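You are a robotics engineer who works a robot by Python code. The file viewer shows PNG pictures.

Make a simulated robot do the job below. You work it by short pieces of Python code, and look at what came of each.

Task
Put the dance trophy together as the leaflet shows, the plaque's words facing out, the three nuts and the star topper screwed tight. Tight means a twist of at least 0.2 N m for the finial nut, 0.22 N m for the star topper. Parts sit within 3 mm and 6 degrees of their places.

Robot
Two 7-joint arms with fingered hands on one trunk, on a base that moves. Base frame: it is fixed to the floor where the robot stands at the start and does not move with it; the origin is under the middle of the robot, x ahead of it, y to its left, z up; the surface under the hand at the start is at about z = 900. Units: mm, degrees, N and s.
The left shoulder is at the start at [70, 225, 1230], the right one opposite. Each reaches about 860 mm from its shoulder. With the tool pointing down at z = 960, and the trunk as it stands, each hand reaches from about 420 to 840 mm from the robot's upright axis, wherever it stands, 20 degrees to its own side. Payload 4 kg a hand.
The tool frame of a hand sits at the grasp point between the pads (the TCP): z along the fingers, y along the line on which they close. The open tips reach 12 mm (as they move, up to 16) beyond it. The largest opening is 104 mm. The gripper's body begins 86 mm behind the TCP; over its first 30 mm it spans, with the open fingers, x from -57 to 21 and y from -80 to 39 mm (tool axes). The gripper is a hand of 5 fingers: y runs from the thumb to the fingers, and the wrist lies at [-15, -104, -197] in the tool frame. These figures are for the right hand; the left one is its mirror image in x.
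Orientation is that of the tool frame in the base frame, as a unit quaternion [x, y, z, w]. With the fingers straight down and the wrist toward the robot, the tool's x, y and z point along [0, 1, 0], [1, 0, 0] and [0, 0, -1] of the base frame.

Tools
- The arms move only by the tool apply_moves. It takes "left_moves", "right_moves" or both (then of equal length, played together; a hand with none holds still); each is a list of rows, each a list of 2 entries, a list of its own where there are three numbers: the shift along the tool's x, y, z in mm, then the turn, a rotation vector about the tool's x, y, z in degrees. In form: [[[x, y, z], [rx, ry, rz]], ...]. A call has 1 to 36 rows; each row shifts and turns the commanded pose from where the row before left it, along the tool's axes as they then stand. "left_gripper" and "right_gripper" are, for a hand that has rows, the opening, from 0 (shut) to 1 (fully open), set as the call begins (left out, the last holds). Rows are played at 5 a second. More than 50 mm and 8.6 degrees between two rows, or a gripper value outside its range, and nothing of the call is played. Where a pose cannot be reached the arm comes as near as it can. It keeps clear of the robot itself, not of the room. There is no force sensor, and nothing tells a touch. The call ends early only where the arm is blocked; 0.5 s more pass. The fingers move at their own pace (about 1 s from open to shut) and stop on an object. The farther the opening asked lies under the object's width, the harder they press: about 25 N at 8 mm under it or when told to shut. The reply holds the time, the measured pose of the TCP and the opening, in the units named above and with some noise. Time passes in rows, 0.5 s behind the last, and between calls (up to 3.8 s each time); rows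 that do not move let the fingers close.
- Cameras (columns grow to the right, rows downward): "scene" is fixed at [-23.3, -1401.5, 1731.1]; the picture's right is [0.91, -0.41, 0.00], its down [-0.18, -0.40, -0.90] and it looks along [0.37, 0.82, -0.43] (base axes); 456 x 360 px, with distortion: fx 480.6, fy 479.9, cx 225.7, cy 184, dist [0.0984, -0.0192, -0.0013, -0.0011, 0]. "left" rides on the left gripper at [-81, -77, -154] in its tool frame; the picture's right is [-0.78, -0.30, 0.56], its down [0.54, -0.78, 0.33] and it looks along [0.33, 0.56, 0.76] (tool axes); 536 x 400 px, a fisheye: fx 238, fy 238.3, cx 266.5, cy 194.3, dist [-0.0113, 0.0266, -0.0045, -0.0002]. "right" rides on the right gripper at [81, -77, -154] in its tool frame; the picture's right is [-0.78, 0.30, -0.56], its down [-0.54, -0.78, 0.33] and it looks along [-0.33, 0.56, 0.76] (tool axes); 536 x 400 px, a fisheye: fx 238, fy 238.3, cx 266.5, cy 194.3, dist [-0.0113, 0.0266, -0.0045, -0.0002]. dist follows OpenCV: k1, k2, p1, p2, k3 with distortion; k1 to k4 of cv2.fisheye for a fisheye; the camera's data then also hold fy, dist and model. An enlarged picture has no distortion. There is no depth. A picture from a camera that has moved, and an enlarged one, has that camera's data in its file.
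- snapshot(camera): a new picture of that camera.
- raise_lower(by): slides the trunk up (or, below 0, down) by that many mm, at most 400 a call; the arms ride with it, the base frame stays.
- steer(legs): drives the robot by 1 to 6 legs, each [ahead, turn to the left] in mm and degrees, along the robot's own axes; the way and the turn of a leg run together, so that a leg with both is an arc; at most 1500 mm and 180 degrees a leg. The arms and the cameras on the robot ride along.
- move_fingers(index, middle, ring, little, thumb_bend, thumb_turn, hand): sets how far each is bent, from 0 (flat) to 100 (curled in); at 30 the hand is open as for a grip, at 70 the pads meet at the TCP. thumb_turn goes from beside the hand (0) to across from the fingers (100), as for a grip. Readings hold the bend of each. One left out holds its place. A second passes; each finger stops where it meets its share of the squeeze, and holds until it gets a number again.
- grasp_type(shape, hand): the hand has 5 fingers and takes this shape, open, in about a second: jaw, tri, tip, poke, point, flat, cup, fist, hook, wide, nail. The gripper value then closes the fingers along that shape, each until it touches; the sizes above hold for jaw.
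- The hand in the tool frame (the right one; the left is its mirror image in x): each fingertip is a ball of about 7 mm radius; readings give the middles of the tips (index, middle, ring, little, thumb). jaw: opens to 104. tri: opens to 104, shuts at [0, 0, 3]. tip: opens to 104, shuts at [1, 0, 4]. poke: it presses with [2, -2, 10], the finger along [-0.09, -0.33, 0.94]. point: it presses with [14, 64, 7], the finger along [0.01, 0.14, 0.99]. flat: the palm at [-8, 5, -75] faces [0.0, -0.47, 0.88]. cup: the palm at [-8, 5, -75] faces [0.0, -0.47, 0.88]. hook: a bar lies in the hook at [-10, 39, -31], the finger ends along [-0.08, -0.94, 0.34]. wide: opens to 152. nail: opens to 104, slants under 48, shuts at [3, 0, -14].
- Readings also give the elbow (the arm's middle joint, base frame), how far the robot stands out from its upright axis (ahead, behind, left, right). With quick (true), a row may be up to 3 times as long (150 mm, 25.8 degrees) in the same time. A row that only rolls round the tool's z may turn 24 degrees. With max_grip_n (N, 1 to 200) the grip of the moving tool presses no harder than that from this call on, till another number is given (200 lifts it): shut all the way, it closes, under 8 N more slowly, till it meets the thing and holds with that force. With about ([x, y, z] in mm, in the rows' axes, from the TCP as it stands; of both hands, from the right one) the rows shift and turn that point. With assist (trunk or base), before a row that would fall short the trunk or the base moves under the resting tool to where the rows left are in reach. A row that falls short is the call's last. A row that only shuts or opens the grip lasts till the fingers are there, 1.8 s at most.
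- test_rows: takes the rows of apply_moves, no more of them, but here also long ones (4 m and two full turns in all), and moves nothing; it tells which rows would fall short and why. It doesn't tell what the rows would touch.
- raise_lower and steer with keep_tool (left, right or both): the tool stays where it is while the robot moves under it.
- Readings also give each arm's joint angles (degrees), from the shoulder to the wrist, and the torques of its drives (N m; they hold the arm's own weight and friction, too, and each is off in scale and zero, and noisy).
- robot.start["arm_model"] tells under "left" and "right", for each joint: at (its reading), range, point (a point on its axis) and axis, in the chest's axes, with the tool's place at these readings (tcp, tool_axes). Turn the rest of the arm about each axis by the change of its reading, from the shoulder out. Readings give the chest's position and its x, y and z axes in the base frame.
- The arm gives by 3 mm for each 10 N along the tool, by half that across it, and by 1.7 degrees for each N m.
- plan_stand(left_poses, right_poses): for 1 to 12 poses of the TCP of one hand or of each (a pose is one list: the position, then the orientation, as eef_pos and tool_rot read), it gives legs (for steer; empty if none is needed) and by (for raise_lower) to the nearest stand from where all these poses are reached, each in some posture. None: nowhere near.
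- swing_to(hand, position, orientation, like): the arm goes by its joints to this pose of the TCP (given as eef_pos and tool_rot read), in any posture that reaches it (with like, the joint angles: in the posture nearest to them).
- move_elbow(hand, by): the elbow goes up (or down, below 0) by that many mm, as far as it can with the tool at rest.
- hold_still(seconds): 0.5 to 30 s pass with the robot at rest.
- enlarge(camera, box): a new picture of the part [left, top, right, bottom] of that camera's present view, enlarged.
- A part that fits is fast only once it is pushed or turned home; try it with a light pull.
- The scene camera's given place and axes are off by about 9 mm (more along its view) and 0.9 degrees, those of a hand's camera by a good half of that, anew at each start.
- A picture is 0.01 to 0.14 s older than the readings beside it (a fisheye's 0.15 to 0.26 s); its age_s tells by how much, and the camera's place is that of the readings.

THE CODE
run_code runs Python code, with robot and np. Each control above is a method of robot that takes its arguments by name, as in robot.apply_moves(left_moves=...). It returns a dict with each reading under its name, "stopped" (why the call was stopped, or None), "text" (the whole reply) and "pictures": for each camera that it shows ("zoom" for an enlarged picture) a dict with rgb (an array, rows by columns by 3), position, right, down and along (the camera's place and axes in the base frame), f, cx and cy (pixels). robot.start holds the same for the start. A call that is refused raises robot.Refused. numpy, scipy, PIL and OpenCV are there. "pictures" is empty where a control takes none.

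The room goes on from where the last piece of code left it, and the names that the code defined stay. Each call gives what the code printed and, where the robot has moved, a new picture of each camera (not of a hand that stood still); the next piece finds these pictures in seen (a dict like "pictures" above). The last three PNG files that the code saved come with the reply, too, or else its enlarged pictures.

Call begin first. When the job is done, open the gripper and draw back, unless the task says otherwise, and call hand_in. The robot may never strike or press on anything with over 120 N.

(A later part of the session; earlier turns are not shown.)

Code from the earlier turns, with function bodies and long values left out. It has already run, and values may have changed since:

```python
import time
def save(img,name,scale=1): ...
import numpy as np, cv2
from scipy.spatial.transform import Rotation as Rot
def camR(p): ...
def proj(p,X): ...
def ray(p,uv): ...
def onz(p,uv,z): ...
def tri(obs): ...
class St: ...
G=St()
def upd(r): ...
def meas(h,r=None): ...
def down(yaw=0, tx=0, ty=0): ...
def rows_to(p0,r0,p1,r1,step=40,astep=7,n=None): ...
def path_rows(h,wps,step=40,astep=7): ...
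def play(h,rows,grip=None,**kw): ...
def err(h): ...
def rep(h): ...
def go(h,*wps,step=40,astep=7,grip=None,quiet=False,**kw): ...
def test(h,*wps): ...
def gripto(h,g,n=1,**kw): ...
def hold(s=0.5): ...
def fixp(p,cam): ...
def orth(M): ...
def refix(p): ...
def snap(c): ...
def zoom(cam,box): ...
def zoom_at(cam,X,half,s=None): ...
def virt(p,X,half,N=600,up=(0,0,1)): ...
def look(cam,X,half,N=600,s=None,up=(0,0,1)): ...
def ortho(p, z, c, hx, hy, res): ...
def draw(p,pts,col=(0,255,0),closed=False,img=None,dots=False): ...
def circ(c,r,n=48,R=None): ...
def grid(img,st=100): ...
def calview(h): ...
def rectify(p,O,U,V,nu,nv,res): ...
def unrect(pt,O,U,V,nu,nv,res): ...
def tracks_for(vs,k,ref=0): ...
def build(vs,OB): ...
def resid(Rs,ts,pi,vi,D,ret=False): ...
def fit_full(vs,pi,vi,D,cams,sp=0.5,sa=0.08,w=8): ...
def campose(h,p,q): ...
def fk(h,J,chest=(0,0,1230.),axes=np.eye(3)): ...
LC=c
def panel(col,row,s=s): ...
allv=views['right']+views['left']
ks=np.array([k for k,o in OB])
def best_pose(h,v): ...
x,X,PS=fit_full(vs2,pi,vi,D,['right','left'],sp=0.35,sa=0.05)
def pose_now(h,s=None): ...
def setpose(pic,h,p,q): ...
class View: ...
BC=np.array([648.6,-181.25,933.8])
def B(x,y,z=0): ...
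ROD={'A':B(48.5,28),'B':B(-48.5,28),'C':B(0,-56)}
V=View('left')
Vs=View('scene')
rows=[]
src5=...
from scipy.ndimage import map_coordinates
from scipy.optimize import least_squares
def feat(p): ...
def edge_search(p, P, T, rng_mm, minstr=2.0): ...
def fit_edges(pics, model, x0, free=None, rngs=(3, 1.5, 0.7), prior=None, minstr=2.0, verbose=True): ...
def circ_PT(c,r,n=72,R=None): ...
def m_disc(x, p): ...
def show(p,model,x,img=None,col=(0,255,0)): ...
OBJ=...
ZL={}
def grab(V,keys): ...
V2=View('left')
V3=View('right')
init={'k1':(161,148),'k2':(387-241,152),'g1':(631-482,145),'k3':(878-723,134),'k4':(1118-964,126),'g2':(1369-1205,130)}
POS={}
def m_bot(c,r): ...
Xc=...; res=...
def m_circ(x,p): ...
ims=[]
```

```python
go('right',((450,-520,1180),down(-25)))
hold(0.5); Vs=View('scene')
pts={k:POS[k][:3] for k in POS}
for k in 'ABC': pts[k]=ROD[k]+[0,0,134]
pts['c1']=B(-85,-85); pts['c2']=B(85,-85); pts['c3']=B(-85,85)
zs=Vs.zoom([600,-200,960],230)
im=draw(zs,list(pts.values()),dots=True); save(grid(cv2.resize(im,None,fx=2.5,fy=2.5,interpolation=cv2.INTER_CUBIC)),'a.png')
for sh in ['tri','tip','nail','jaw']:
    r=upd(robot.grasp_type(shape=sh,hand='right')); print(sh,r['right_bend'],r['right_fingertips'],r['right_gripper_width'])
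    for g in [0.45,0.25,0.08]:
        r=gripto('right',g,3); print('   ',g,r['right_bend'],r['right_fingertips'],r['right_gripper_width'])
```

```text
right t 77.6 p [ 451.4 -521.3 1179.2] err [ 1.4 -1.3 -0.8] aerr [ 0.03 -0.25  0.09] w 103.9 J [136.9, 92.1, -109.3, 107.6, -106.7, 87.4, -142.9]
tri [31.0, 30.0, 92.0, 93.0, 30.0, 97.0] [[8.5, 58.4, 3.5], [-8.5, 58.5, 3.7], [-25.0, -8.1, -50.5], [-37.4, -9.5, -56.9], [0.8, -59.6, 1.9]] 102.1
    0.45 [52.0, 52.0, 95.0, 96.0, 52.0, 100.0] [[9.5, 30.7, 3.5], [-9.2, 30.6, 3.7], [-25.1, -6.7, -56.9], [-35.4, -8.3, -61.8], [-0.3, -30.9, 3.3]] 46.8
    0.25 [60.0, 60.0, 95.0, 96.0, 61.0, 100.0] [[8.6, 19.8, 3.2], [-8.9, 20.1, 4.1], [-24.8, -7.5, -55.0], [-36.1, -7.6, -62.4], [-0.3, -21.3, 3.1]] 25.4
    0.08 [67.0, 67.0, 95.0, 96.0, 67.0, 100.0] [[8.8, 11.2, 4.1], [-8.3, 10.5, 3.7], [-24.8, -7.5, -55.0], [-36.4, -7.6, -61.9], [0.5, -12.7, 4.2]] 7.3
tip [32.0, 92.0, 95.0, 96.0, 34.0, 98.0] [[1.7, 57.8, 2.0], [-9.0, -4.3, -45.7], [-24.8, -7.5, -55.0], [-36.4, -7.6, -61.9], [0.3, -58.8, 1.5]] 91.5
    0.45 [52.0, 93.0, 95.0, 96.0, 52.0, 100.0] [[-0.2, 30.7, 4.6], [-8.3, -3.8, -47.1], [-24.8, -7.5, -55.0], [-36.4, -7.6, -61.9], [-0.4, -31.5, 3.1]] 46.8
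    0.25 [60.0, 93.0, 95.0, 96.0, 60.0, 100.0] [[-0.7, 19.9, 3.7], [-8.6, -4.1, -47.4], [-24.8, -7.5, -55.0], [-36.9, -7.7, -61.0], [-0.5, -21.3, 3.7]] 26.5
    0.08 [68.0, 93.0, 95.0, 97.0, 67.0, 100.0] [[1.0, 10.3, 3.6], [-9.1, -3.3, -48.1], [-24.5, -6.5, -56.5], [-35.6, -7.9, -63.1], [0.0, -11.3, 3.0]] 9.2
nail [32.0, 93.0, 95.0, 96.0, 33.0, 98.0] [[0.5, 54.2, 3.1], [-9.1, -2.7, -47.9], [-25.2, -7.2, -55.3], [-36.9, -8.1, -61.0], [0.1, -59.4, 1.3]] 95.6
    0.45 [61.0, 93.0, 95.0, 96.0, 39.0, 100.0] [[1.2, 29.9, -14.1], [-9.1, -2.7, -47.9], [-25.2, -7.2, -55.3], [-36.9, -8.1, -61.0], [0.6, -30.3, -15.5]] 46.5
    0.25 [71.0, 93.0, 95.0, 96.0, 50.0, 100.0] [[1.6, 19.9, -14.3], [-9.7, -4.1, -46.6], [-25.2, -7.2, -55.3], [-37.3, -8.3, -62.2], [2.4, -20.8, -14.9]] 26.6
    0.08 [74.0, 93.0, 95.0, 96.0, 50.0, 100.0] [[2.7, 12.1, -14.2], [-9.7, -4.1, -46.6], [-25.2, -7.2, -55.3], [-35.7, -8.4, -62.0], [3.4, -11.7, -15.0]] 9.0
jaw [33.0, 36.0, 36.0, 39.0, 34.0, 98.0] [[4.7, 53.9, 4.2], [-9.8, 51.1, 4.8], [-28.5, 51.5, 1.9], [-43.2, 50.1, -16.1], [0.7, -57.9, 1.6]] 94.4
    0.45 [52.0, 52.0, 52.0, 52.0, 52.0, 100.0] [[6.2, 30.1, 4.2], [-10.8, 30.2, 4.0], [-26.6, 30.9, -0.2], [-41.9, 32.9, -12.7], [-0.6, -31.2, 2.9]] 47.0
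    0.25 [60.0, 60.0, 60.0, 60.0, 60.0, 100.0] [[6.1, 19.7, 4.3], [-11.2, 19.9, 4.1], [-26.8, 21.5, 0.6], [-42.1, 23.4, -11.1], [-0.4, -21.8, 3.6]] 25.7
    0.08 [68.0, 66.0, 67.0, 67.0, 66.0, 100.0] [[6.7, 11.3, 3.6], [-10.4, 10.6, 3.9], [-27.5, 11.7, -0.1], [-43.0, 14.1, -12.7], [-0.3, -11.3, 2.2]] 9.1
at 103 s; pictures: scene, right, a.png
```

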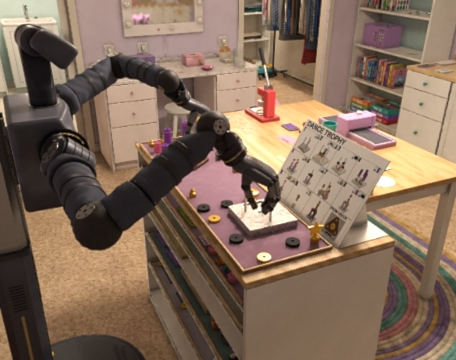

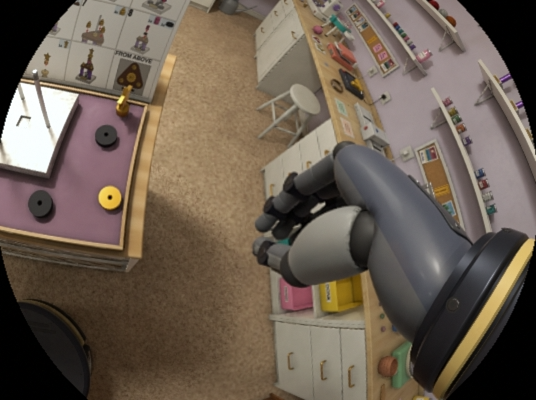

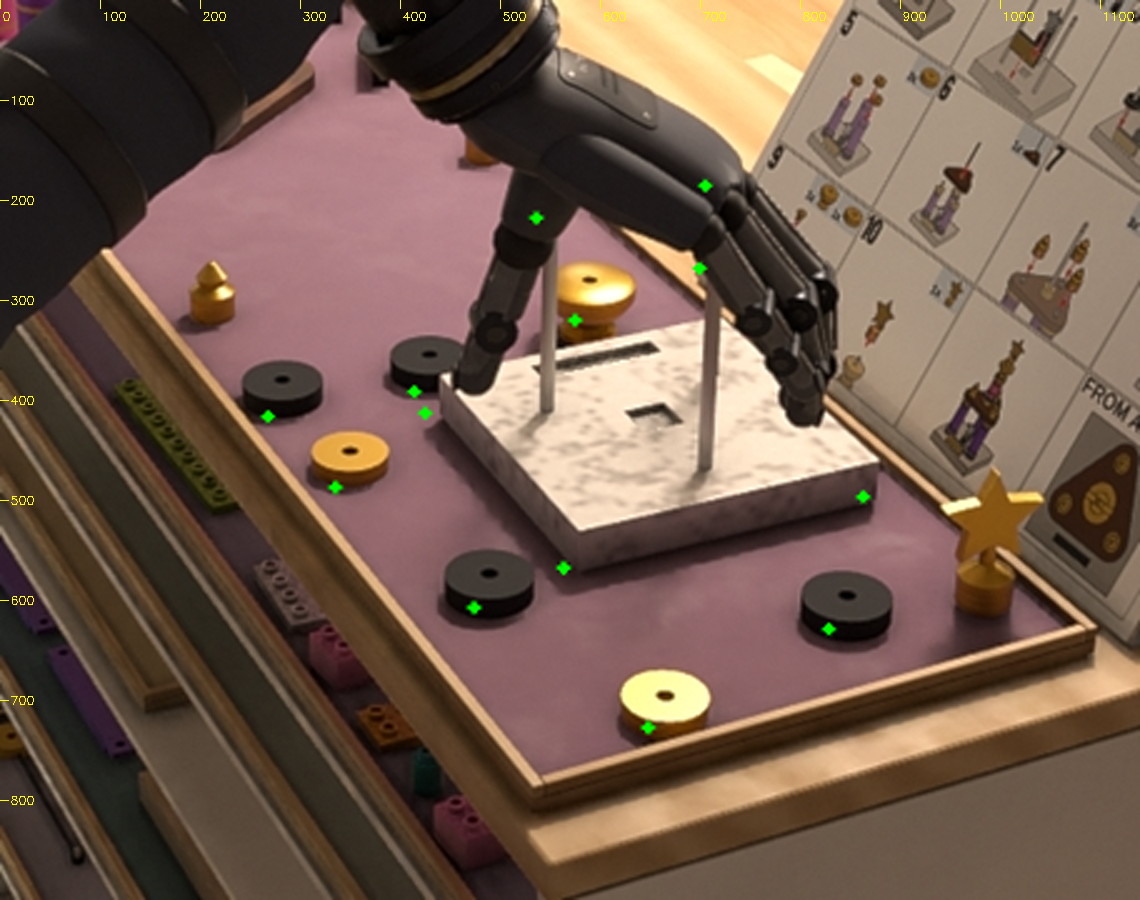

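```python
cor={'k1':(429,354),'k2':(282.5,379.5),'g1':(350,451),'k3':(489.5,573.5),'k4':(847,595),'g2':(665,695),'cup':(590,280),'c1':(579,531),'c2':(879,461),'c3':(441,375)}
def fsc(x):
    G.cal['scene']=(np.radians(x[:3]),x[3:]); z=refix(dict(zs))
    r=[(proj(z,pts[k])-((np.array(cor[k])+0.5)/2.5-0.5))/0.3 for k in cor]
    return np.r_[np.ravel(r),x[:3]/0.9,x[3:]/7]
o=least_squares(fsc,np.zeros(6)); print(o.x,o.fun[:20]*0.3); fsc(o.x)
def toolview(V,h,axis,half=150,c=(0,-20,-70),N=900):
    p,q=meas(h); X0=p+q.apply(c); z=V.zoom(X0,half*1.1)
    U,W=(q.apply([0,1,0]),q.apply([0,0,1])) if axis=='x' else (q.apply([1,0,0]),q.apply([0,0,1]))
    res=2*half/N; im=rectify(z,X0,U,W,N,N,res).copy(); cu=c[1] if axis=='x' else c[0]
    for a in range(-200,201,20):
        u=int(round((a-cu)/res+N/2)); v=int(round((a-c[2])/res+N/2)); ov=im.copy()
        cv2.line(ov,(u,0),(u,N),(0,255,255),1); cv2.line(ov,(0,v),(N,v),(0,255,255),1); im=cv2.addWeighted(ov,0.35,im,0.65,0)
        cv2.putText(im,str(a),(u+2,12),0,0.4,(255,255,0),1); cv2.putText(im,str(a),(2,v-2),0,0.4,(255,255,0),1)
    return im
Pq=np.array([470,-560,1200.]); d=Pq+[0,0,70]-Vs.s['position']; d/=np.linalg.norm(d); print(d)
yaw=np.degrees(np.arctan2(d[1],d[0]))-90; el=np.degrees(np.arcsin(-d[2]))
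q=down(yaw,0,-el); print(q.apply([1,0,0])); print(test('right',(Pq,q)))
```

```text
[  1.14   0.21  -0.06  -2.16 -12.26   8.27] [-0.01 -0.17 -0.09 -0.2   0.07 -0.1   0.05 -0.24 -0.45 -0.2  -0.02 -0.21  0.1   0.44  0.24  0.68  0.47 -0.2  -0.35  0.22]
[ 0.46  0.78 -0.43]
[ 0.46  0.78 -0.43]
every row is in reach
right fingertips at the last pose, as now bent (base frame): [[482.0, -562.0, 1193.0], [474.0, -576.0, 1200.0], [468.0, -587.0, 1211.0], [465.0, -596.0, 1228.0], [460.0, -555.0, 1197.0]]
at 103 s; pictures: scene
```

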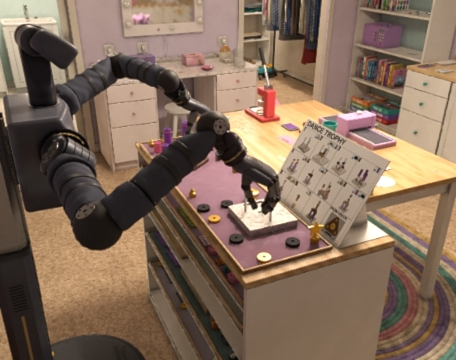

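```python
go('right',(Pq,q))
upd(robot.grasp_type(shape='tri',hand='right')); gripto('right',0.43,3)
a=toolview(View('scene'),'right','x')
upd(robot.grasp_type(shape='tip',hand='right')); gripto('right',0.1,3)
b=toolview(View('scene'),'right','x')
save(np.hstack([a,b]),'a.png')
for t in [(-90,),(90,)]:
    q2=q*Rot.from_rotvec([0,0,t[0]],degrees=True); print(q2.apply([0,1,0]),test('right',(Pq,q2)))
```

```text
right t 104.3 p [ 472.5 -560.6 1199.1] err [ 2.5 -0.6 -0.9] aerr [-0.06  0.08 -0.04] w 9.2 J [140.4, 76.7, -120.8, 100.3, -119.8, 96.8, -144.7]
[ 0.46  0.78 -0.43] right hand would fall short: row 1, 2 (row 1: joint 3, 7 at its end (1 is at the shoulder); short by 1.0 mm and 18.0 degrees; another posture of the arm reaches the last pose; with assist the robot looks for a place from which the rows are in reach)
right fingertips at the last pose, as now bent (base frame): [[474.0, -552.0, 1191.0], [486.0, -550.0, 1244.0], [500.0, -558.0, 1252.0], [511.0, -562.0, 1258.0], [464.0, -571.0, 1202.0]]
[-0.46 -0.78  0.43] right hand would fall short: row 2 (row 2: joint 3, 6 at its end (1 is at the shoulder); short by 1.0 mm and 18.0 degrees; another posture of the arm reaches the last pose; with assist the robot looks for a place from which the rows are in reach)
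right fingertips at the last pose, as now bent (base frame): [[465.0, -571.0, 1201.0], [474.0, -535.0, 1240.0], [464.0, -522.0, 1246.0], [456.0, -513.0, 1251.0], [476.0, -551.0, 1191.0]]
at 110 s; pictures: scene, right, a.png
```

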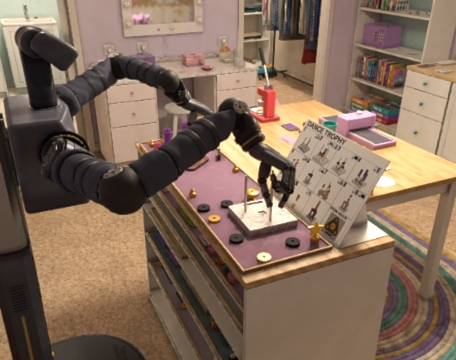

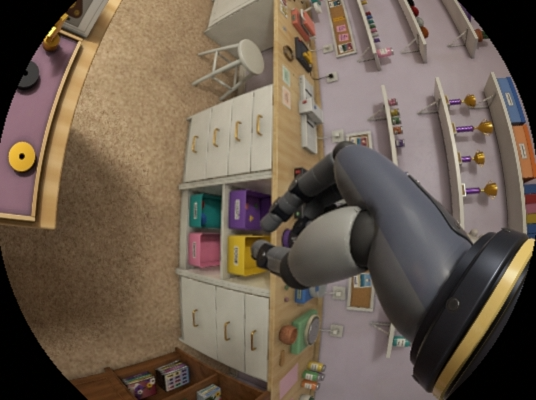

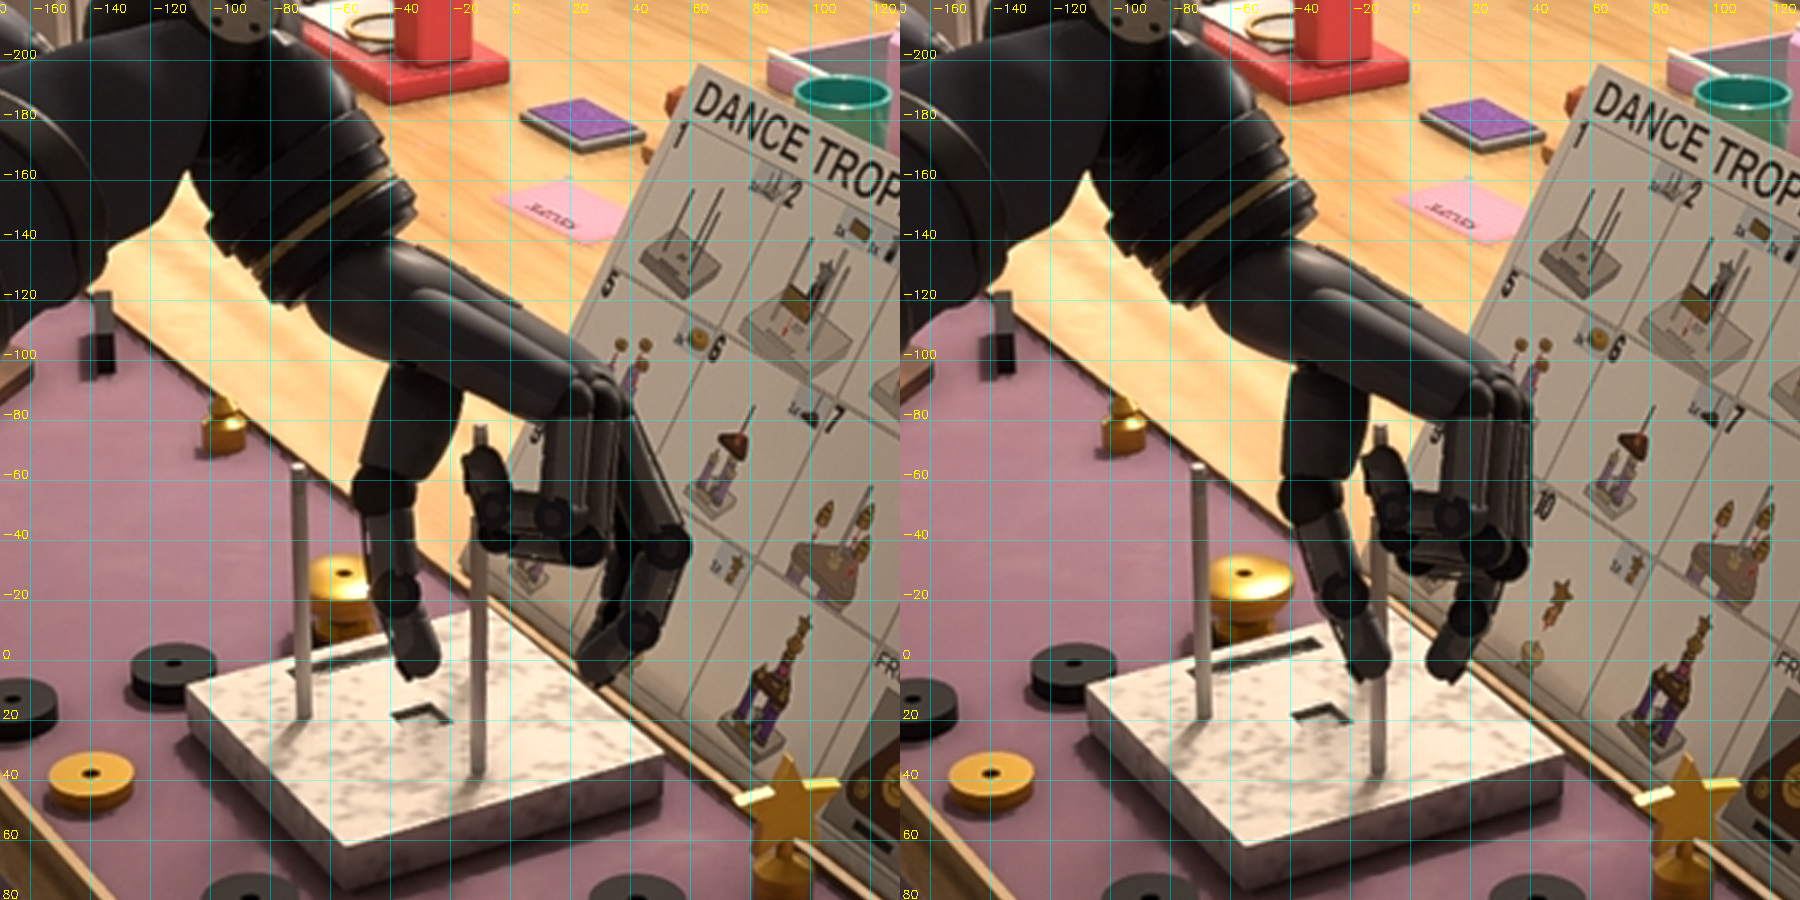

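```python
src6=r'''
AM={h:dict(at=np.array(m['at']),ax=np.array(m['axis'])/np.linalg.norm(m['axis'],axis=1,keepdims=True),pt=np.array(m['point']),tcp=np.array(m['tcp']),R=orth(np.array(m['tool_axes']).T),rng=np.array(m['range'])) for h,m in robot.start['arm_model'].items()}
def rod(a,t):
    K=np.array([[0,-a[2],a[1]],[a[2],0,-a[0]],[-a[1],a[0],0]]); return np.eye(3)+np.sin(t)*K+(1-np.cos(t))*K@K
def fkj(h,J):
    m=AM[h]; R=np.eye(3); t=np.zeros(3); A=[];P=[]
    for i in range(7):
        a=R@m['ax'][i]; o=R@m['pt'][i]+t; A.append(a); P.append(o)
        Q=rod(a,np.radians(J[i]-m['at'][i])); R=Q@R; t=o+Q@(t-o)
    return R@m['tcp']+t,R@m['R'],np.array(A),np.array(P)
def ik(h,p,q,J0,stand=(0,0,0,1234),it=60):
    Rs=Rot.from_euler('z',stand[2],degrees=True); pc=Rs.inv().apply(np.asarray(p,float)-[stand[0],stand[1],stand[3]]); Rc=(Rs.inv()*q).as_matrix()
    m=AM[h]; J=np.array(J0,float); lo,hi=m['rng'].T
    for k in range(it):
        x,R,A,P=fkj(h,J); E=Rc@R.T
        e=np.r_[pc-x,Rot.from_matrix(E).as_rotvec()*200]
        Jc=np.vstack([np.cross(A,x-P).T,A.T*200])*np.pi/180
        Pi=Jc.T@np.linalg.inv(Jc@Jc.T+0.02*np.eye(6))
        g=(np.exp(-(J-lo)/12)-np.exp(-(hi-J)/12))*12 if k<it-8 else 0*J
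        d=Pi@e+(np.eye(7)-Pi@Jc)@g
        d*=min(1,15/np.abs(d).max()); J=np.clip(J+d,lo,hi)
        if np.abs(d).max()<0.02 and np.linalg.norm(e)<0.2: break
    return J,np.linalg.norm(e),min((J-lo).min(),(hi-J).min())
JN=np.array([85,45,-60,100,75,-90,40.])
def yawrange(h,p,stand,y0=0,tx=0,ty=0,marg=6,J0=JN):
    out=[]
    J,e,mg=ik(h,p,down(y0,tx,ty),J0,stand)
    for sg in [-1,1]:
        Jk=J; ok=[]
        for y in np.arange(y0,sg*181,sg*15):
            Jk,e,mg=ik(h,p,down(y,tx,ty),Jk,stand,30)
            if e<1 and mg>marg and Jk[3]>20: ok.append(int(y))
            elif ok: break
        out+=ok
    return (min(out),max(out)) if out else None
'''
open('/workdir/ik.py','w').write(src6); exec(src6)
t0=time.time()
TG={'Ctr':(648,-181,985),'A':(697,-154,1000),'B':(600,-153,1000),'C':(648,-237,1000),'nA':(697,-154,1075),'nB':(600,-153,1075),'nC':(648,-237,1075),'top':(648,-181,1190)}
for stand in [(0,0,0,1234),(80,0,0,1300),(80,0,-10,1300),(120,0,-10,1380)]:
    print(stand)
    for h in ['left','right']:
        print('  ',h,{k:yawrange(h,p,stand) for k,p in TG.items()})
    print('   left picks',{k:yawrange('left',p,stand) for k,p in {'star':(725,440,960),'plq':(725,340,930),'p1':(672,610,980),'p3':(495,380,980),'g':(560,615,915),'n':(720,185,920),'n2':(497,60,920)}.items()})
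    print('   right picks',{k:yawrange('right',p,stand) for k,p in {'k2':(494,-43,915),'k3':(516,-262,915),'top':(728,-365,920),'g2':(547,-384,915)}.items()})
print(time.time()-t0)
```

```text
(0, 0, 0, 1234)
   left {'Ctr': (-60, -15), 'A': (-30, -30), 'B': (-90, 15), 'C': None, 'nA': (-30, -30), 'nB': (-90, 15), 'nC': None, 'top': (-45, -30)}
   right {'Ctr': (-105, 105), 'A': (-75, 75), 'B': (-120, 150), 'C': (-120, 105), 'nA': (-75, 75), 'nB': (-105, 135), 'nC': (-105, 105), 'top': (-90, 90)}
   left picks {'star': (-15, 75), 'plq': (-45, 75), 'p1': (15, 75), 'p3': (-180, 120), 'g': (-30, 120), 'n': (-60, 75), 'n2': (-180, 75)}
   right picks {'k2': (-75, 180), 'k3': (-105, 180), 'top': (-75, 30), 'g2': (-135, 165)}
(80, 0, 0, 1300)
   left {'Ctr': (-90, 0), 'A': (-90, 0), 'B': (-135, 30), 'C': (-75, -30), 'nA': (-90, 15), 'nB': (-135, 30), 'nC': (-75, -30), 'top': (-105, 0)}
   right {'Ctr': (-105, 180), 'A': (-120, 120), 'B': (-90, 180), 'C': (-120, 180), 'nA': (-120, 135), 'nB': (-105, 180), 'nC': (-120, 165), 'top': (-120, 135)}
   left picks {'star': (-60, 105), 'plq': (-75, 105), 'p1': (-15, 105), 'p3': (-180, 105), 'g': (-45, 150), 'n': (-90, 105), 'n2': (-180, 60)}
   right picks {'k2': (-60, 180), 'k3': (-90, 180), 'top': (-105, 60), 'g2': (-120, 180)}
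(80, 0, -10, 1300)
   left {'Ctr': (-120, 45), 'A': (-105, 45), 'B': (-165, 60), 'C': (-105, 15), 'nA': (-105, 45), 'nB': (-165, 60), 'nC': (-105, 15), 'top': (-120, 30)}
   right {'Ctr': (-135, 135), 'A': (-105, 90), 'B': (-105, 180), 'C': (-135, 135), 'nA': (-105, 105), 'nB': (-120, 165), 'nC': (-135, 135), 'top': (-105, 120)}
   left picks {'star': (-60, 135), 'plq': (-90, 135), 'p1': (-30, 120), 'p3': (-180, 105), 'g': (-15, 165), 'n': (-120, 135), 'n2': (-180, 45)}
   right picks {'k2': (-75, 180), 'k3': (-90, 180), 'top': (-90, 45), 'g2': (-120, 165)}
(120, 0, -10, 1380)
   left {'Ctr': (-135, 45), 'A': (-120, 45), 'B': (-180, 60), 'C': (-120, 15), 'nA': (-120, 45), 'nB': (-180, 60), 'nC': (-120, 15), 'top': (-150, 45)}
   right {'Ctr': (-120, 165), 'A': (-105, 105), 'B': (-90, 180), 'C': (-120, 180), 'nA': (-120, 120), 'nB': (-90, 180), 'nC': (-120, 180), 'top': (-120, 150)}
   left picks {'star': (-75, 135), 'plq': (-105, 150), 'p1': (-30, 135), 'p3': (-180, 105), 'g': (-45, 15), 'n': (-135, 120), 'n2': (-180, 15)}
   right picks {'k2': (-30, 180), 'k3': (-60, 180), 'top': (-90, 45), 'g2': (-120, 180)}
39.266639709472656
at 110 s; pictures: none, as the robot has not moved
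```

```python
def resync(h=None):
    for k in ([h] if h else ['left','right']): G.cmd[k]=meas(k)
go('left',((450,300,1200),down(0)))
go('right',((480,-450,1200),down(-10)))
r=upd(robot.raise_lower(by=66)); resync(); print(r['chest position'],r['stands out'])
p,q=meas('right')
J,e,mg=ik('right',p,q,JN,(0,0,0,r['chest position'][2])); print(J,e,mg)
r=upd(robot.swing_to(hand='right',position=p.tolist(),orientation=q.as_quat().tolist(),like=J.tolist())); resync(); print(r['text'])
```

```text
left t 112.3 p [ 451.6  301.8 1198.8] err [ 1.6  1.8 -1.2] aerr [ 0.08 -0.08 -0.24] w 103.8 J [116.3, 75.4, -85.0, 124.3, 84.8, -87.0, 48.7]
right t 113.8 p [ 480.1 -450.8 1199. ] err [ 0.1 -0.8 -1. ] aerr [ 0.03 -0.57 -0.14] w 10.3 J [139.0, 84.0, -112.4, 108.0, -97.6, 82.1, -147.0]
[0.7, -0.1, 1296.0] [527.0, 270.0, 607.0, 616.0]
[ 87.85  83.07 -56.87 107.68  78.51 -88.18  32.07] 0.010336659090884779 26.815849094583044
time_s: 122.3
left_eef_pos: [451.1, 302.9, 1264.5]
left_tool_rot: [0.708, 0.706, 0.0, -0.001]
left_gripper_width: 103.8
left_shape: jaw
left_bend: [30.0, 30.0, 30.0, 30.0, 30.0, 97.0]
left_fingertips: [[-5.8, 57.9, 3.3], [10.8, 58.6, 4.1], [27.6, 59.6, 0.0], [42.9, 57.0, -18.9], [0.0, -59.1, 2.6]]
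left_joint angles: [121.8, 74.7, -89.5, 123.3, 86.5, -86.9, 48.5]
left_joint torques: [6.64, -7.7, 4.86, -2.61, -0.73, 0.44, 0.06]
left_elbow: [163.4, 540.2, 1344.7]
right_eef_pos: [481.3, -449.2, 1262.6]
right_tool_rot: [0.768, 0.641, 0.004, 0.002]
right_gripper_width: 10.3
right_shape: tip
right_bend: [65.0, 93.0, 95.0, 96.0, 66.0, 100.0]
right_fingertips: [[0.6, 11.8, 4.2], [-8.5, -4.9, -47.0], [-25.2, -6.3, -56.0], [-36.4, -7.4, -60.9], [0.5, -13.1, 2.6]]
right_joint angles: [96.6, 83.0, -65.2, 107.1, 79.4, -88.3, 32.1]
right_joint torques: [5.45, -2.06, 8.49, -0.91, -0.24, 0.58, 0.02]
right_elbow: [126.6, -548.7, 1303.3]
trunk travel left (down, up): [-783.0, 157.0]
robot x, y, heading: [2.2, -0.8, -0.1]
stands out: [526.0, 270.0, 606.0, 616.0]
chest position: [0.0, 0.9, 1287.8]
chest axes: [[1.0, 0.0, 0.0002], [0.0, 1.0, 0.0], [-0.0002, 0.0, 1.0]]
at 122 s; pictures: scene, right, left
```

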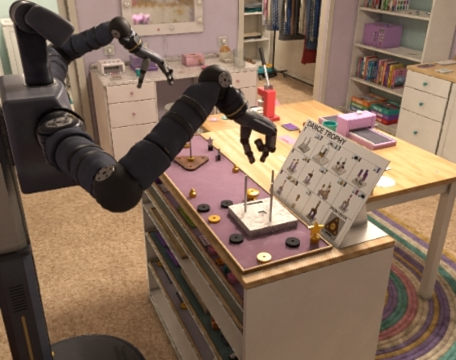

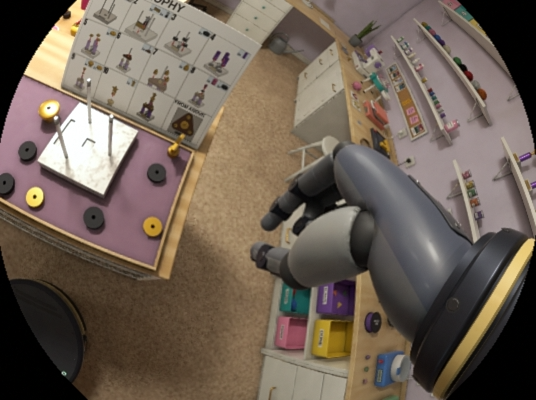

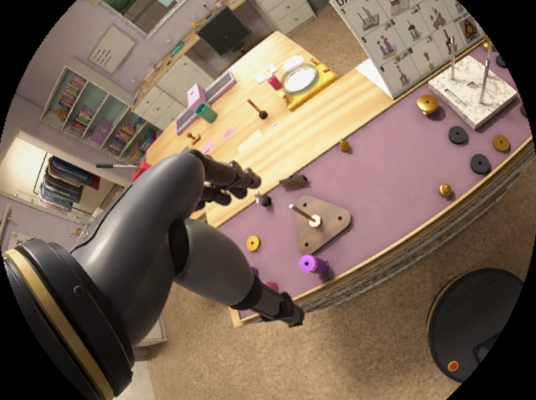

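```python
src7=r'''
def nrm(g):
    if g.ndim==3: g=cv2.cvtColor(g,cv2.COLOR_RGB2GRAY)
    g=g.astype(np.float32); a=cv2.GaussianBlur(g,(0,0),1.0); m=cv2.GaussianBlur(g,(0,0),7)
    return (a-m)/(m+10)
def match_plane(z,ref,search=14,W=15,thr=0.8):
    O,U,Vv,nu,nv,res=ref['pl']; im=rectify(z,O,U,Vv,nu,nv,res); g=nrm(im); out=[]
    for (u,v) in ref['pts']:
        if min(u,v)<W+search or u+W+search>=nu or v+W+search>=nv: continue
        T=ref['g'][v-W:v+W+1,u-W:u+W+1]; S=g[v-W-search:v+W+search+1,u-W-search:u+W+search+1]
        c=cv2.matchTemplate(S,T,cv2.TM_CCOEFF_NORMED); j,i=np.unravel_index(c.argmax(),c.shape)
        if c[j,i]<thr or min(i,j)<1 or max(i,j)>2*search-1: continue
        N=c[j-1:j+2,i-1:i+2]; gx=np.array([N[1,2]-N[1,0],N[2,1]-N[0,1]])/2; xy=(N[2,2]+N[0,0]-N[0,2]-N[2,0])/4
        H=np.array([[N[1,2]-2*N[1,1]+N[1,0],xy],[xy,N[2,1]-2*N[1,1]+N[0,1]]])
        if np.linalg.eigvalsh(H)[1]>-1e-4: continue
        d=-np.linalg.solve(H,gx)
        if np.abs(d).max()>1: continue
        P0=unrect(np.array([[u,v]],float),*ref['pl'])[0]; P1=unrect(np.array([[u+i-search+d[0],v+j-search+d[1]]]),*ref['pl'])[0]
        out.append((P0,proj(z,P1)))
    return out
def localize(V,refs=None,verbose=True,sp=0.6,search=12):
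    h=V.h; p0,q0=V.p,V.q; obs=[]; cnt=[]
    for ref in refs or G.refs:
        try: z=V.zoom(ref['pl'][0],ref['half'])
        except Exception: cnt.append(0); continue
        if z['f']<120: cnt.append(0); continue
        m=match_plane(z,ref,search); cnt.append(len(m))
        if len(m)>=5: obs.append((z,np.array([a for a,b in m]),np.array([b for a,b in m])))
    if not obs:
        if verbose: print('localize: nothing seen',cnt)
        return False
    def f(x):
        p,q=p0+x[:3],Rot.from_rotvec(x[3:],degrees=True)*q0; out=[]
        for z,P,uv in obs:
            zz=setpose(dict(z),h,p,q); d=ray(zz,uv); e=P-zz['position']; e/=np.linalg.norm(e,axis=1,keepdims=True)
            r=np.linalg.norm(np.cross(d,e),axis=1,keepdims=True)*300/0.15
            out.append((np.cross(d,e)*300/0.15/np.sqrt(np.sqrt(1+r**2))).ravel())
        return np.concatenate(out+[x[:3]/sp,x[3:]/0.08])
    o=least_squares(f,np.zeros(6)); V.set(p0+o.x[:3],Rot.from_rotvec(o.x[3:],degrees=True)*q0)
    if verbose: print('loc',h,cnt,'corr',o.x,'res',round(float(np.median(np.linalg.norm(o.fun[:-6].reshape(-1,3),axis=1))*0.15),3))
    V.corr=o.x
    return True
'''
open('/workdir/loc.py','w').write(src7); exec(src7)
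def mkref(k,pl,half,mask=None,npts=150):
    ims=[rectify(v['z'][k],*pl) for v in allv]; gs=np.array([nrm(i) for i in ims])
    g=np.median(gs,axis=0).astype(np.float32)
    pts=cv2.goodFeaturesToTrack(g,npts,0.01,14,blockSize=15,mask=mask).reshape(-1,2).astype(int)
    return dict(pl=pl,g=g,pts=pts,half=half)
pl=(BC.copy(),np.array([0,-1,0.]),np.array([-1,0,0.]),520,520,0.4)
mask=np.zeros((520,520),np.uint8); mask[62:458,62:458]=255
def topx(P): return (int(260-(P[1]-BC[1])/0.4),int(260-(P[0]-BC[0])/0.4))
for k in ROD: cv2.circle(mask,topx(ROD[k]),35,0,-1)
cv2.rectangle(mask,topx(B(20,20)),topx(B(-20,-20)),0,-1); cv2.rectangle(mask,topx(B(44,83)),topx(B(-44,53)),0,-1)
XL=X[ks>0]; LC2=np.median(XL,0); n=np.linalg.svd(XL-LC2)[2][2]
for _ in range(3):
    dd=(XL-LC2)@n; kk=np.abs(dd-np.median(dd))<0.7; LC2=XL[kk].mean(0); n=np.linalg.svd(XL[kk]-LC2)[2][2]
n=n*np.sign(n[2]); Ul=np.cross([0,0,1.],n); Ul/=np.linalg.norm(Ul); Ul*=-np.sign(Ul[1]); Vl=np.cross(Ul,n); Vl*=-np.sign(Vl[2])
LCc=LC-((LC-LC2)@n)*n; print(LCc,n,kk.mean())
G.refs=[mkref(0,pl,110,mask),mkref(1,(LCc-110*Ul+10*Vl,Ul,Vl,520,600,0.45),130),mkref(2,(LCc+85*Ul+10*Vl,Ul,Vl,520,600,0.45),130)]
print([len(r['pts']) for r in G.refs])
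V=View('right'); localize(V)
r=upd(robot.steer(legs=[[80,0],[0,-10]])); hold(1.0); resync(); print(G.S['text'])
G.chest_xy=G.S['chest position'][:2]; G.chest_axes=np.array(G.S['chest axes'])
```

```text
[ 835.34 -229.48 1008.35] [-0.87 -0.01  0.5 ] 0.9947368421052631
[150, 148, 150]
loc right [120, 122, 134] corr [ 0.52  0.08  1.74  0.05 -0.06 -0.07] res 0.032
time_s: 125.6
left_eef_pos: [577.9, 219.6, 1266.2]
left_tool_rot: [0.768, 0.641, 0.0, -0.001]
left_gripper_width: 103.8
left_shape: jaw
left_bend: [30.0, 30.0, 30.0, 30.0, 30.0, 97.0]
left_fingertips: [[-5.8, 57.9, 3.3], [10.8, 58.6, 4.1], [27.6, 59.6, 0.0], [42.9, 57.0, -18.9], [0.0, -59.1, 2.6]]
left_joint angles: [121.9, 74.5, -89.4, 123.1, 86.6, -87.1, 48.5]
left_joint torques: [5.59, -6.37, 4.27, -2.65, -0.63, 0.39, 0.05]
left_elbow: [333.8, 502.2, 1345.1]
right_eef_pos: [475.8, -527.0, 1263.2]
right_tool_rot: [0.821, 0.571, 0.005, 0.003]
right_gripper_width: 10.3
right_shape: tip
right_bend: [65.0, 93.0, 95.0, 96.0, 66.0, 100.0]
right_fingertips: [[0.6, 11.8, 4.2], [-8.5, -4.9, -47.0], [-25.2, -6.3, -56.0], [-36.4, -7.4, -60.9], [0.5, -13.1, 2.6]]
right_joint angles: [96.8, 82.9, -65.1, 107.0, 79.5, -88.4, 32.1]
right_joint torques: [5.54, -1.63, 7.35, -0.9, -0.27, 0.48, 0.1]
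right_elbow: [109.8, -563.2, 1301.6]
trunk travel left (down, up): [-783.0, 157.0]
robot x, y, heading: [80.7, -7.2, -9.8]
stands out: [527.0, 270.0, 605.0, 616.0]
chest position: [79.2, -0.4, 1288.6]
chest axes: [[0.9845, -0.1756, -0.0002], [0.1756, 0.9845, 0.0002], [0.0002, -0.0002, 1.0]]
at 126 s; pictures: scene, right, left, 293_zoom.png, 294_zoom.png, 295_zoom.png
```

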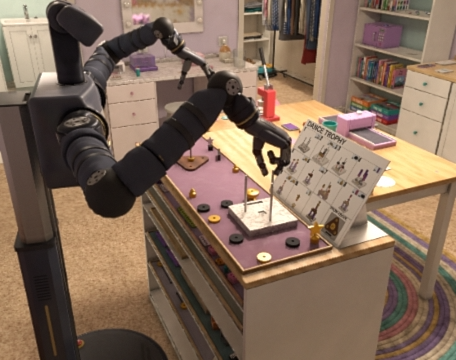

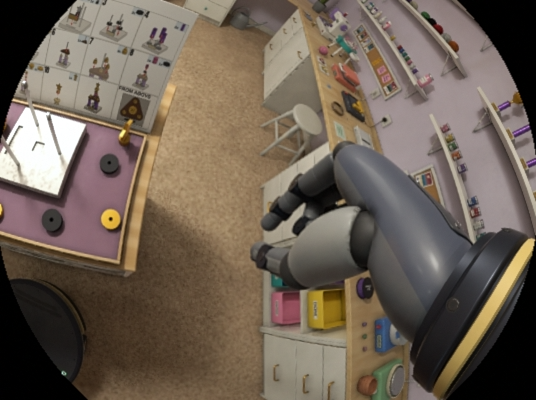

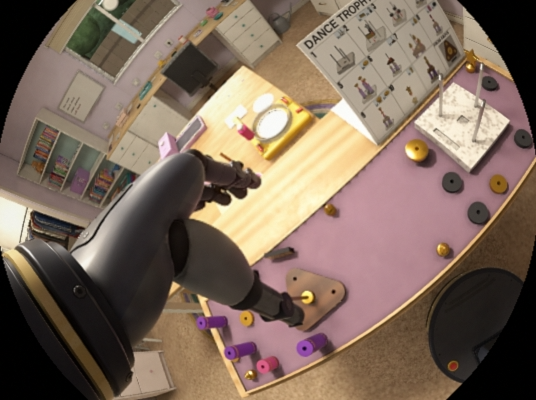

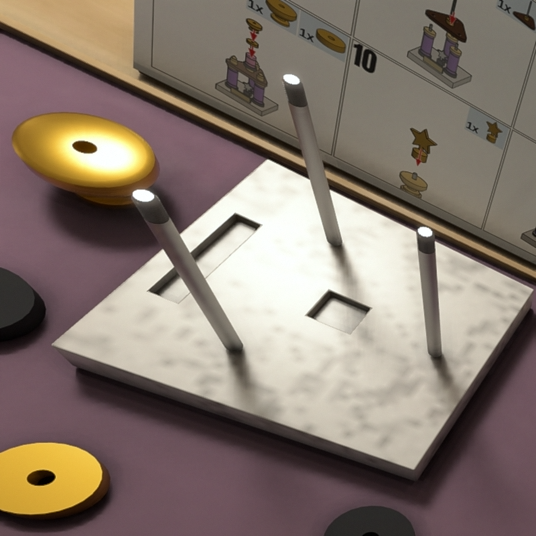

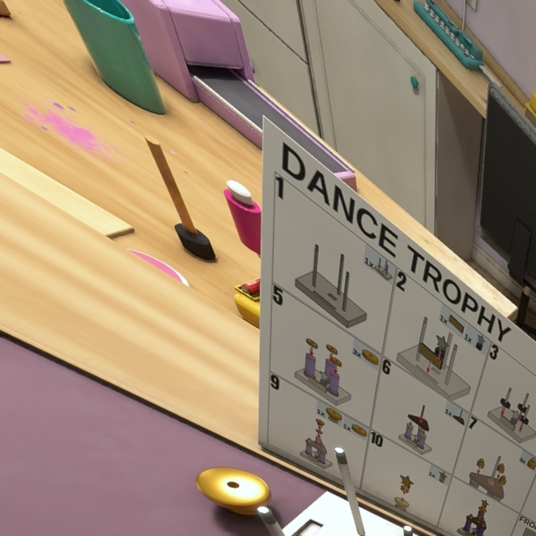

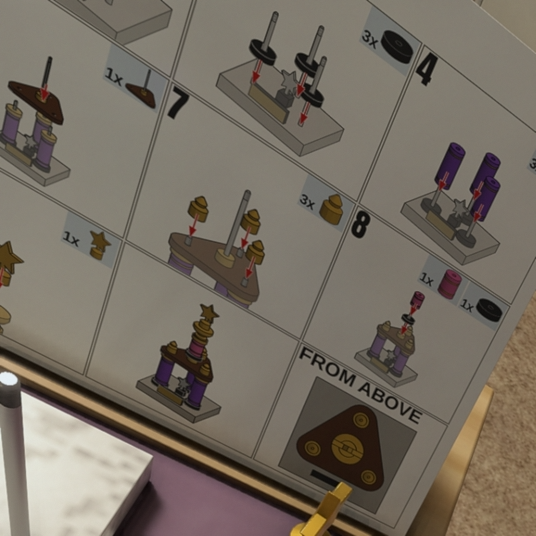

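```python
V=View('right'); localize(V); V=View('left'); localize(V)
OBJ.update({'plq':(725,338),'sil':(727,440)})
ZL['plq']=[];ZL['sil']=[]
ims=[]
for P in [((690,470,1110),down(10)),((690,560,1100),down(-30)),((740,370,1110),down(65))]:
    print(test('left',P).split('\n')[0])
    go('left',P); hold(0.5); V=View('left')
    for k,zc in [('plq',922),('sil',938)]:
        q=V.look([*OBJ[k],zc],48,500); ZL[k].append(q['src']); ims.append(grid(q['rgb'])); ZL.setdefault(k+'v',[]).append(q)
save(np.vstack([np.hstack(ims[0::2]),np.hstack(ims[1::2])]),'a.png')
```

```text
loc right [97, 110, 136] corr [ 0.27  0.2   0.69 -0.04  0.01  0.  ] res 0.026
loc left [114, 124, 133] corr [ 0.36  0.54  0.78  0.02  0.07 -0.03] res 0.044
every row is in reach
left t 128.4 p [ 689.3  468.1 1108.5] err [-0.7 -1.9 -1.5] aerr [-0.16 -0.01 -0.02] w 103.8 J [99.2, 87.6, -97.9, 92.6, 73.2, -58.2, 29.8]
every row is in reach
left t 132.4 p [ 690.3  558.  1099.6] err [ 0.3 -2.  -0.4] aerr [-0.11  0.2   0.16] w 103.8 J [96.6, 80.9, -98.5, 54.1, 121.0, -64.9, -53.5]
every row is in reach
left t 136.3 p [ 739.4  368.4 1109.4] err [-0.6 -1.6 -0.6] aerr [-0.25 -0.06  0.04] w 103.8 J [102.2, 58.6, -105.9, 85.2, 60.6, -92.2, 101.6]
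at 137 s; pictures: scene, left, a.png
```

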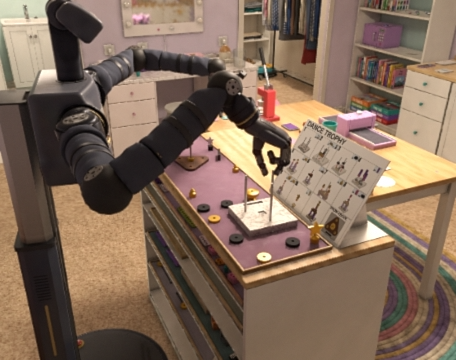

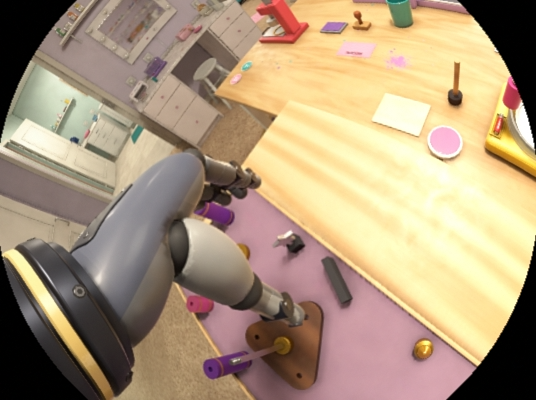

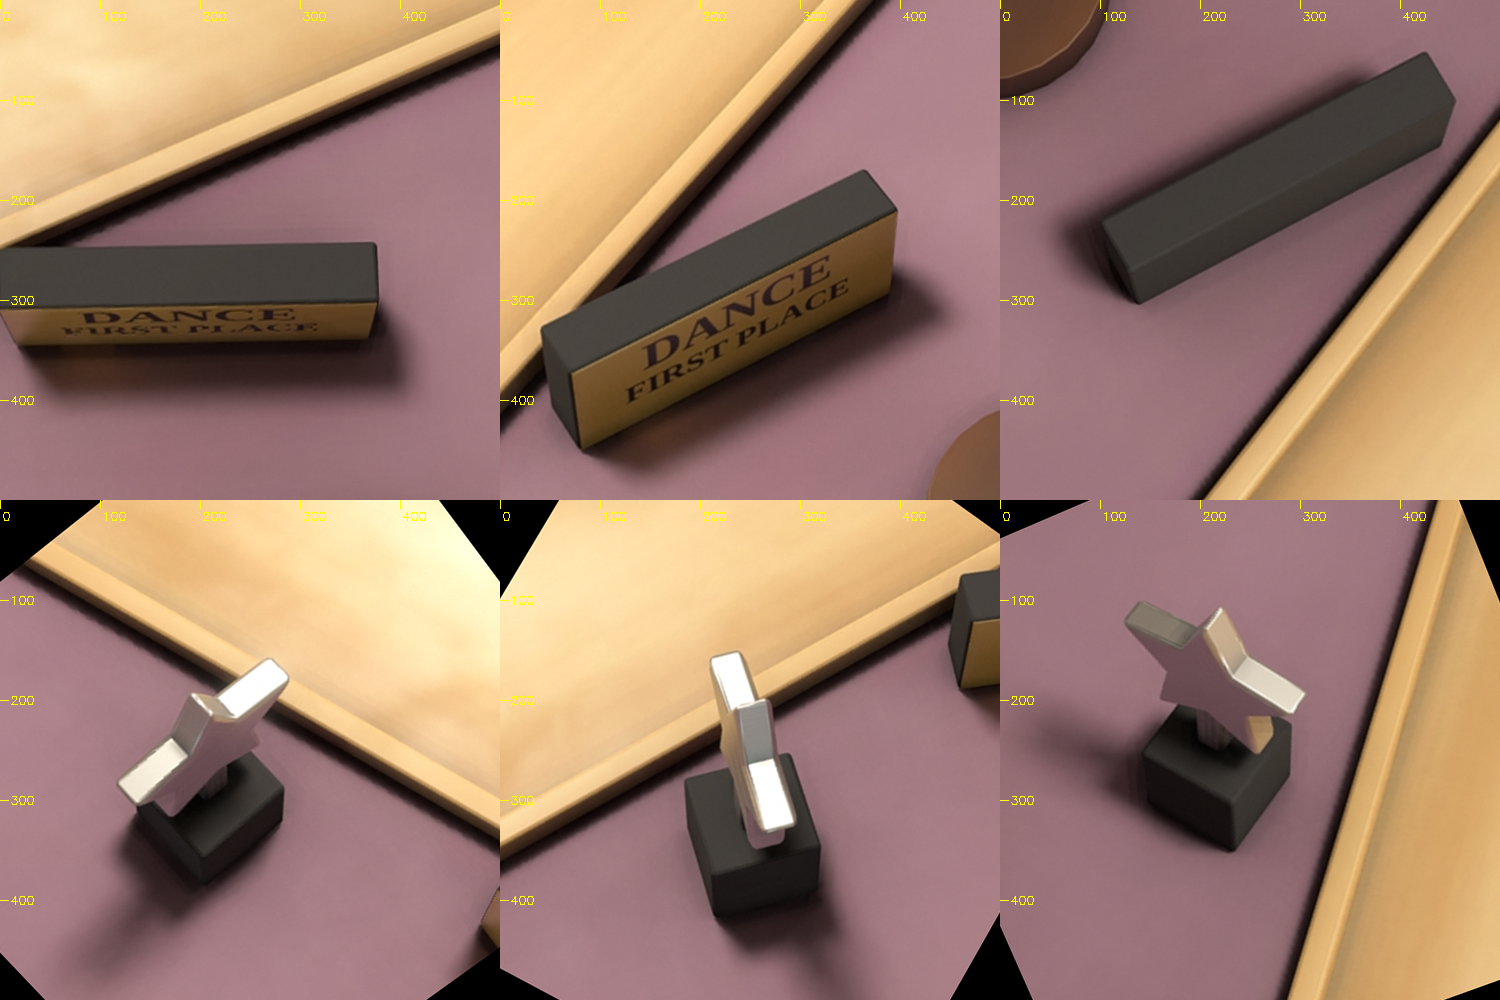

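```python
src8=r'''
def seg_PT(a,b,n):
    t=(np.arange(n)+1.0)/(n+1); a=np.asarray(a,float); b=np.asarray(b,float)
    return a+t[:,None]*(b-a), np.tile((b-a)/np.linalg.norm(b-a),(n,1))
def box_edges(c,R,dims,cam,n=12):
    # c = centre of bottom face, R rotation, dims=(lx,ly,lz)
    h=np.array(dims,float)/2; ctr=np.asarray(c,float)+R.apply([0,0,h[2]]); cl=R.inv().apply(cam-ctr)
    Ps=[];Ts=[];Ms=[]
    for ax in range(3):
        o=[i for i in range(3) if i!=ax]
        for s1 in (-1,1):
            for s2 in (-1,1):
                a=np.zeros(3); a[o[0]]=s1*h[o[0]]; a[o[1]]=s2*h[o[1]]; b=a.copy(); a[ax]=-h[ax]; b[ax]=h[ax]
                P,T=seg_PT(a,b,n); vis=(s1*cl[o[0]]>h[o[0]]) or (s2*cl[o[1]]>h[o[1]])
                Ps.append(P);Ts.append(T);Ms.append(np.full(n,vis))
    return ctr+R.apply(np.vstack(Ps)),R.apply(np.vstack(Ts)),np.concatenate(Ms)
def Rz(a): return Rot.from_euler('z',a,degrees=True)
def m_box(x,p): return box_edges(x[:3],Rz(x[3]),x[4:7],p['position'])
def star_edges(c,R,Ro,Ri,t,cam,n=6):
    # star in local xz plane, thickness along y, centre c
    an=np.radians(90+36*np.arange(10)); rr=np.array([Ro,Ri]*5); V=np.stack([rr*np.cos(an),0*an,rr*np.sin(an)],1)
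    cl=R.inv().apply(cam-c); Ps=[];Ts=[];Ms=[]
    for s in (-1,1):
        for i in range(10):
            a=V[i]+[0,s*t/2,0]; b=V[(i+1)%10]+[0,s*t/2,0]; P,T=seg_PT(a,b,n)
            nn=np.array([T[0,2],0,-T[0,0]]); vis=np.full(n,(s*cl[1]>t/2) or (nn@(cl-a)>0))
            vis=vis&(P[:,2]>-Ri*1.3)|vis&(np.abs(P[:,0])>Ri*1.2)
            Ps.append(P);Ts.append(T);Ms.append(vis)
    return c+R.apply(np.vstack(Ps)),R.apply(np.vstack(Ts)),np.concatenate(Ms)
def m_star(x,p): return star_edges(np.array(x[:3]),Rz(x[3]),x[4],x[5],x[6],p['position'])
'''
open('/workdir/mod.py','w').write(src8); exec(src8)
q1,q2,q3=ZL['plqv']
C4=[tri([(q2,a),(q3,b)]) for a,b in [((70,374),(425,51)),((42,326),(456,100)),((364,169),(131,273)),((398,210),(102,222))]]
for c in C4: print(c)
c4=np.array([c[0] for c in C4]); c=c4.mean(0); dv=c4[0]+c4[1]-c4[2]-c4[3]
x0=[c[0],c[1],909,np.degrees(np.arctan2(dv[1],dv[0])),70,12,c[2]-909]
POS['plq']=fit_edges(ZL['plq'],m_box,x0,rngs=(2,1,0.6),minstr=1.0)
s1,s2,s3=ZL['silv']
T=[tri([(s1,a),(s2,b),(s3,c_)]) for a,b,c_ in [((203,200),(252,203),(211,120)),((280,167),(225,154),(300,204)),((127,293),(278,327),(133,112))]]
for t in T: print(t)
ctr=T[0][0]; dv=T[1][0]-T[2][0]; Ro=np.linalg.norm(dv)/1.902
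POS['sils']=fit_edges(ZL['sil'],m_star,[ctr[0],ctr[1],ctr[2]-Ro,np.degrees(np.arctan2(dv[1],dv[0])),Ro,Ro*0.48,6],rngs=(2,1,0.6))
x=POS['sils']; POS['silb']=fit_edges(ZL['sil'],m_box,[x[0],x[1],909,x[3],22,22,22],rngs=(2,1,0.6),minstr=1.0)
save(np.vstack([np.hstack([show(q,m_box,POS['plq']) for q in ZL['plqv']]),np.hstack([show(q,m_box,POS['silb'],show(q,m_star,POS['sils'])) for q in ZL['silv']])]),'a.png')
```

```text
(array([729.02, 386.31, 935.82]), array([0.01, 0.01]))
(array([739.37, 381.79, 936.41]), array([0.24, 0.24]))
(array([712.84, 318.13, 935.73]), array([0.14, 0.14]))
(array([702.4 , 322.28, 935.55]), array([0.18, 0.18]))
fit [720.94 352.12 908.52  67.3   69.51  11.2   27.6 ] n 297 inl 0.8 med 0.088
(array([718.94, 444.58, 973.75]), array([0.76, 0.35, 0.5 ]))
(array([736.51, 439.66, 960.45]), array([0.19, 0.32, 0.18]))
(array([701.55, 449.78, 960.39]), array([0.29, 0.18, 0.2 ]))
fit [718.85 444.73 954.27 -15.62  19.73   9.74   5.51] n 220 inl 0.72 med 0.141
fit [718.85 444.65 908.18 -15.91  21.06  21.63  21.93] n 288 inl 0.73 med 0.101
at 137 s; pictures: a.png
```

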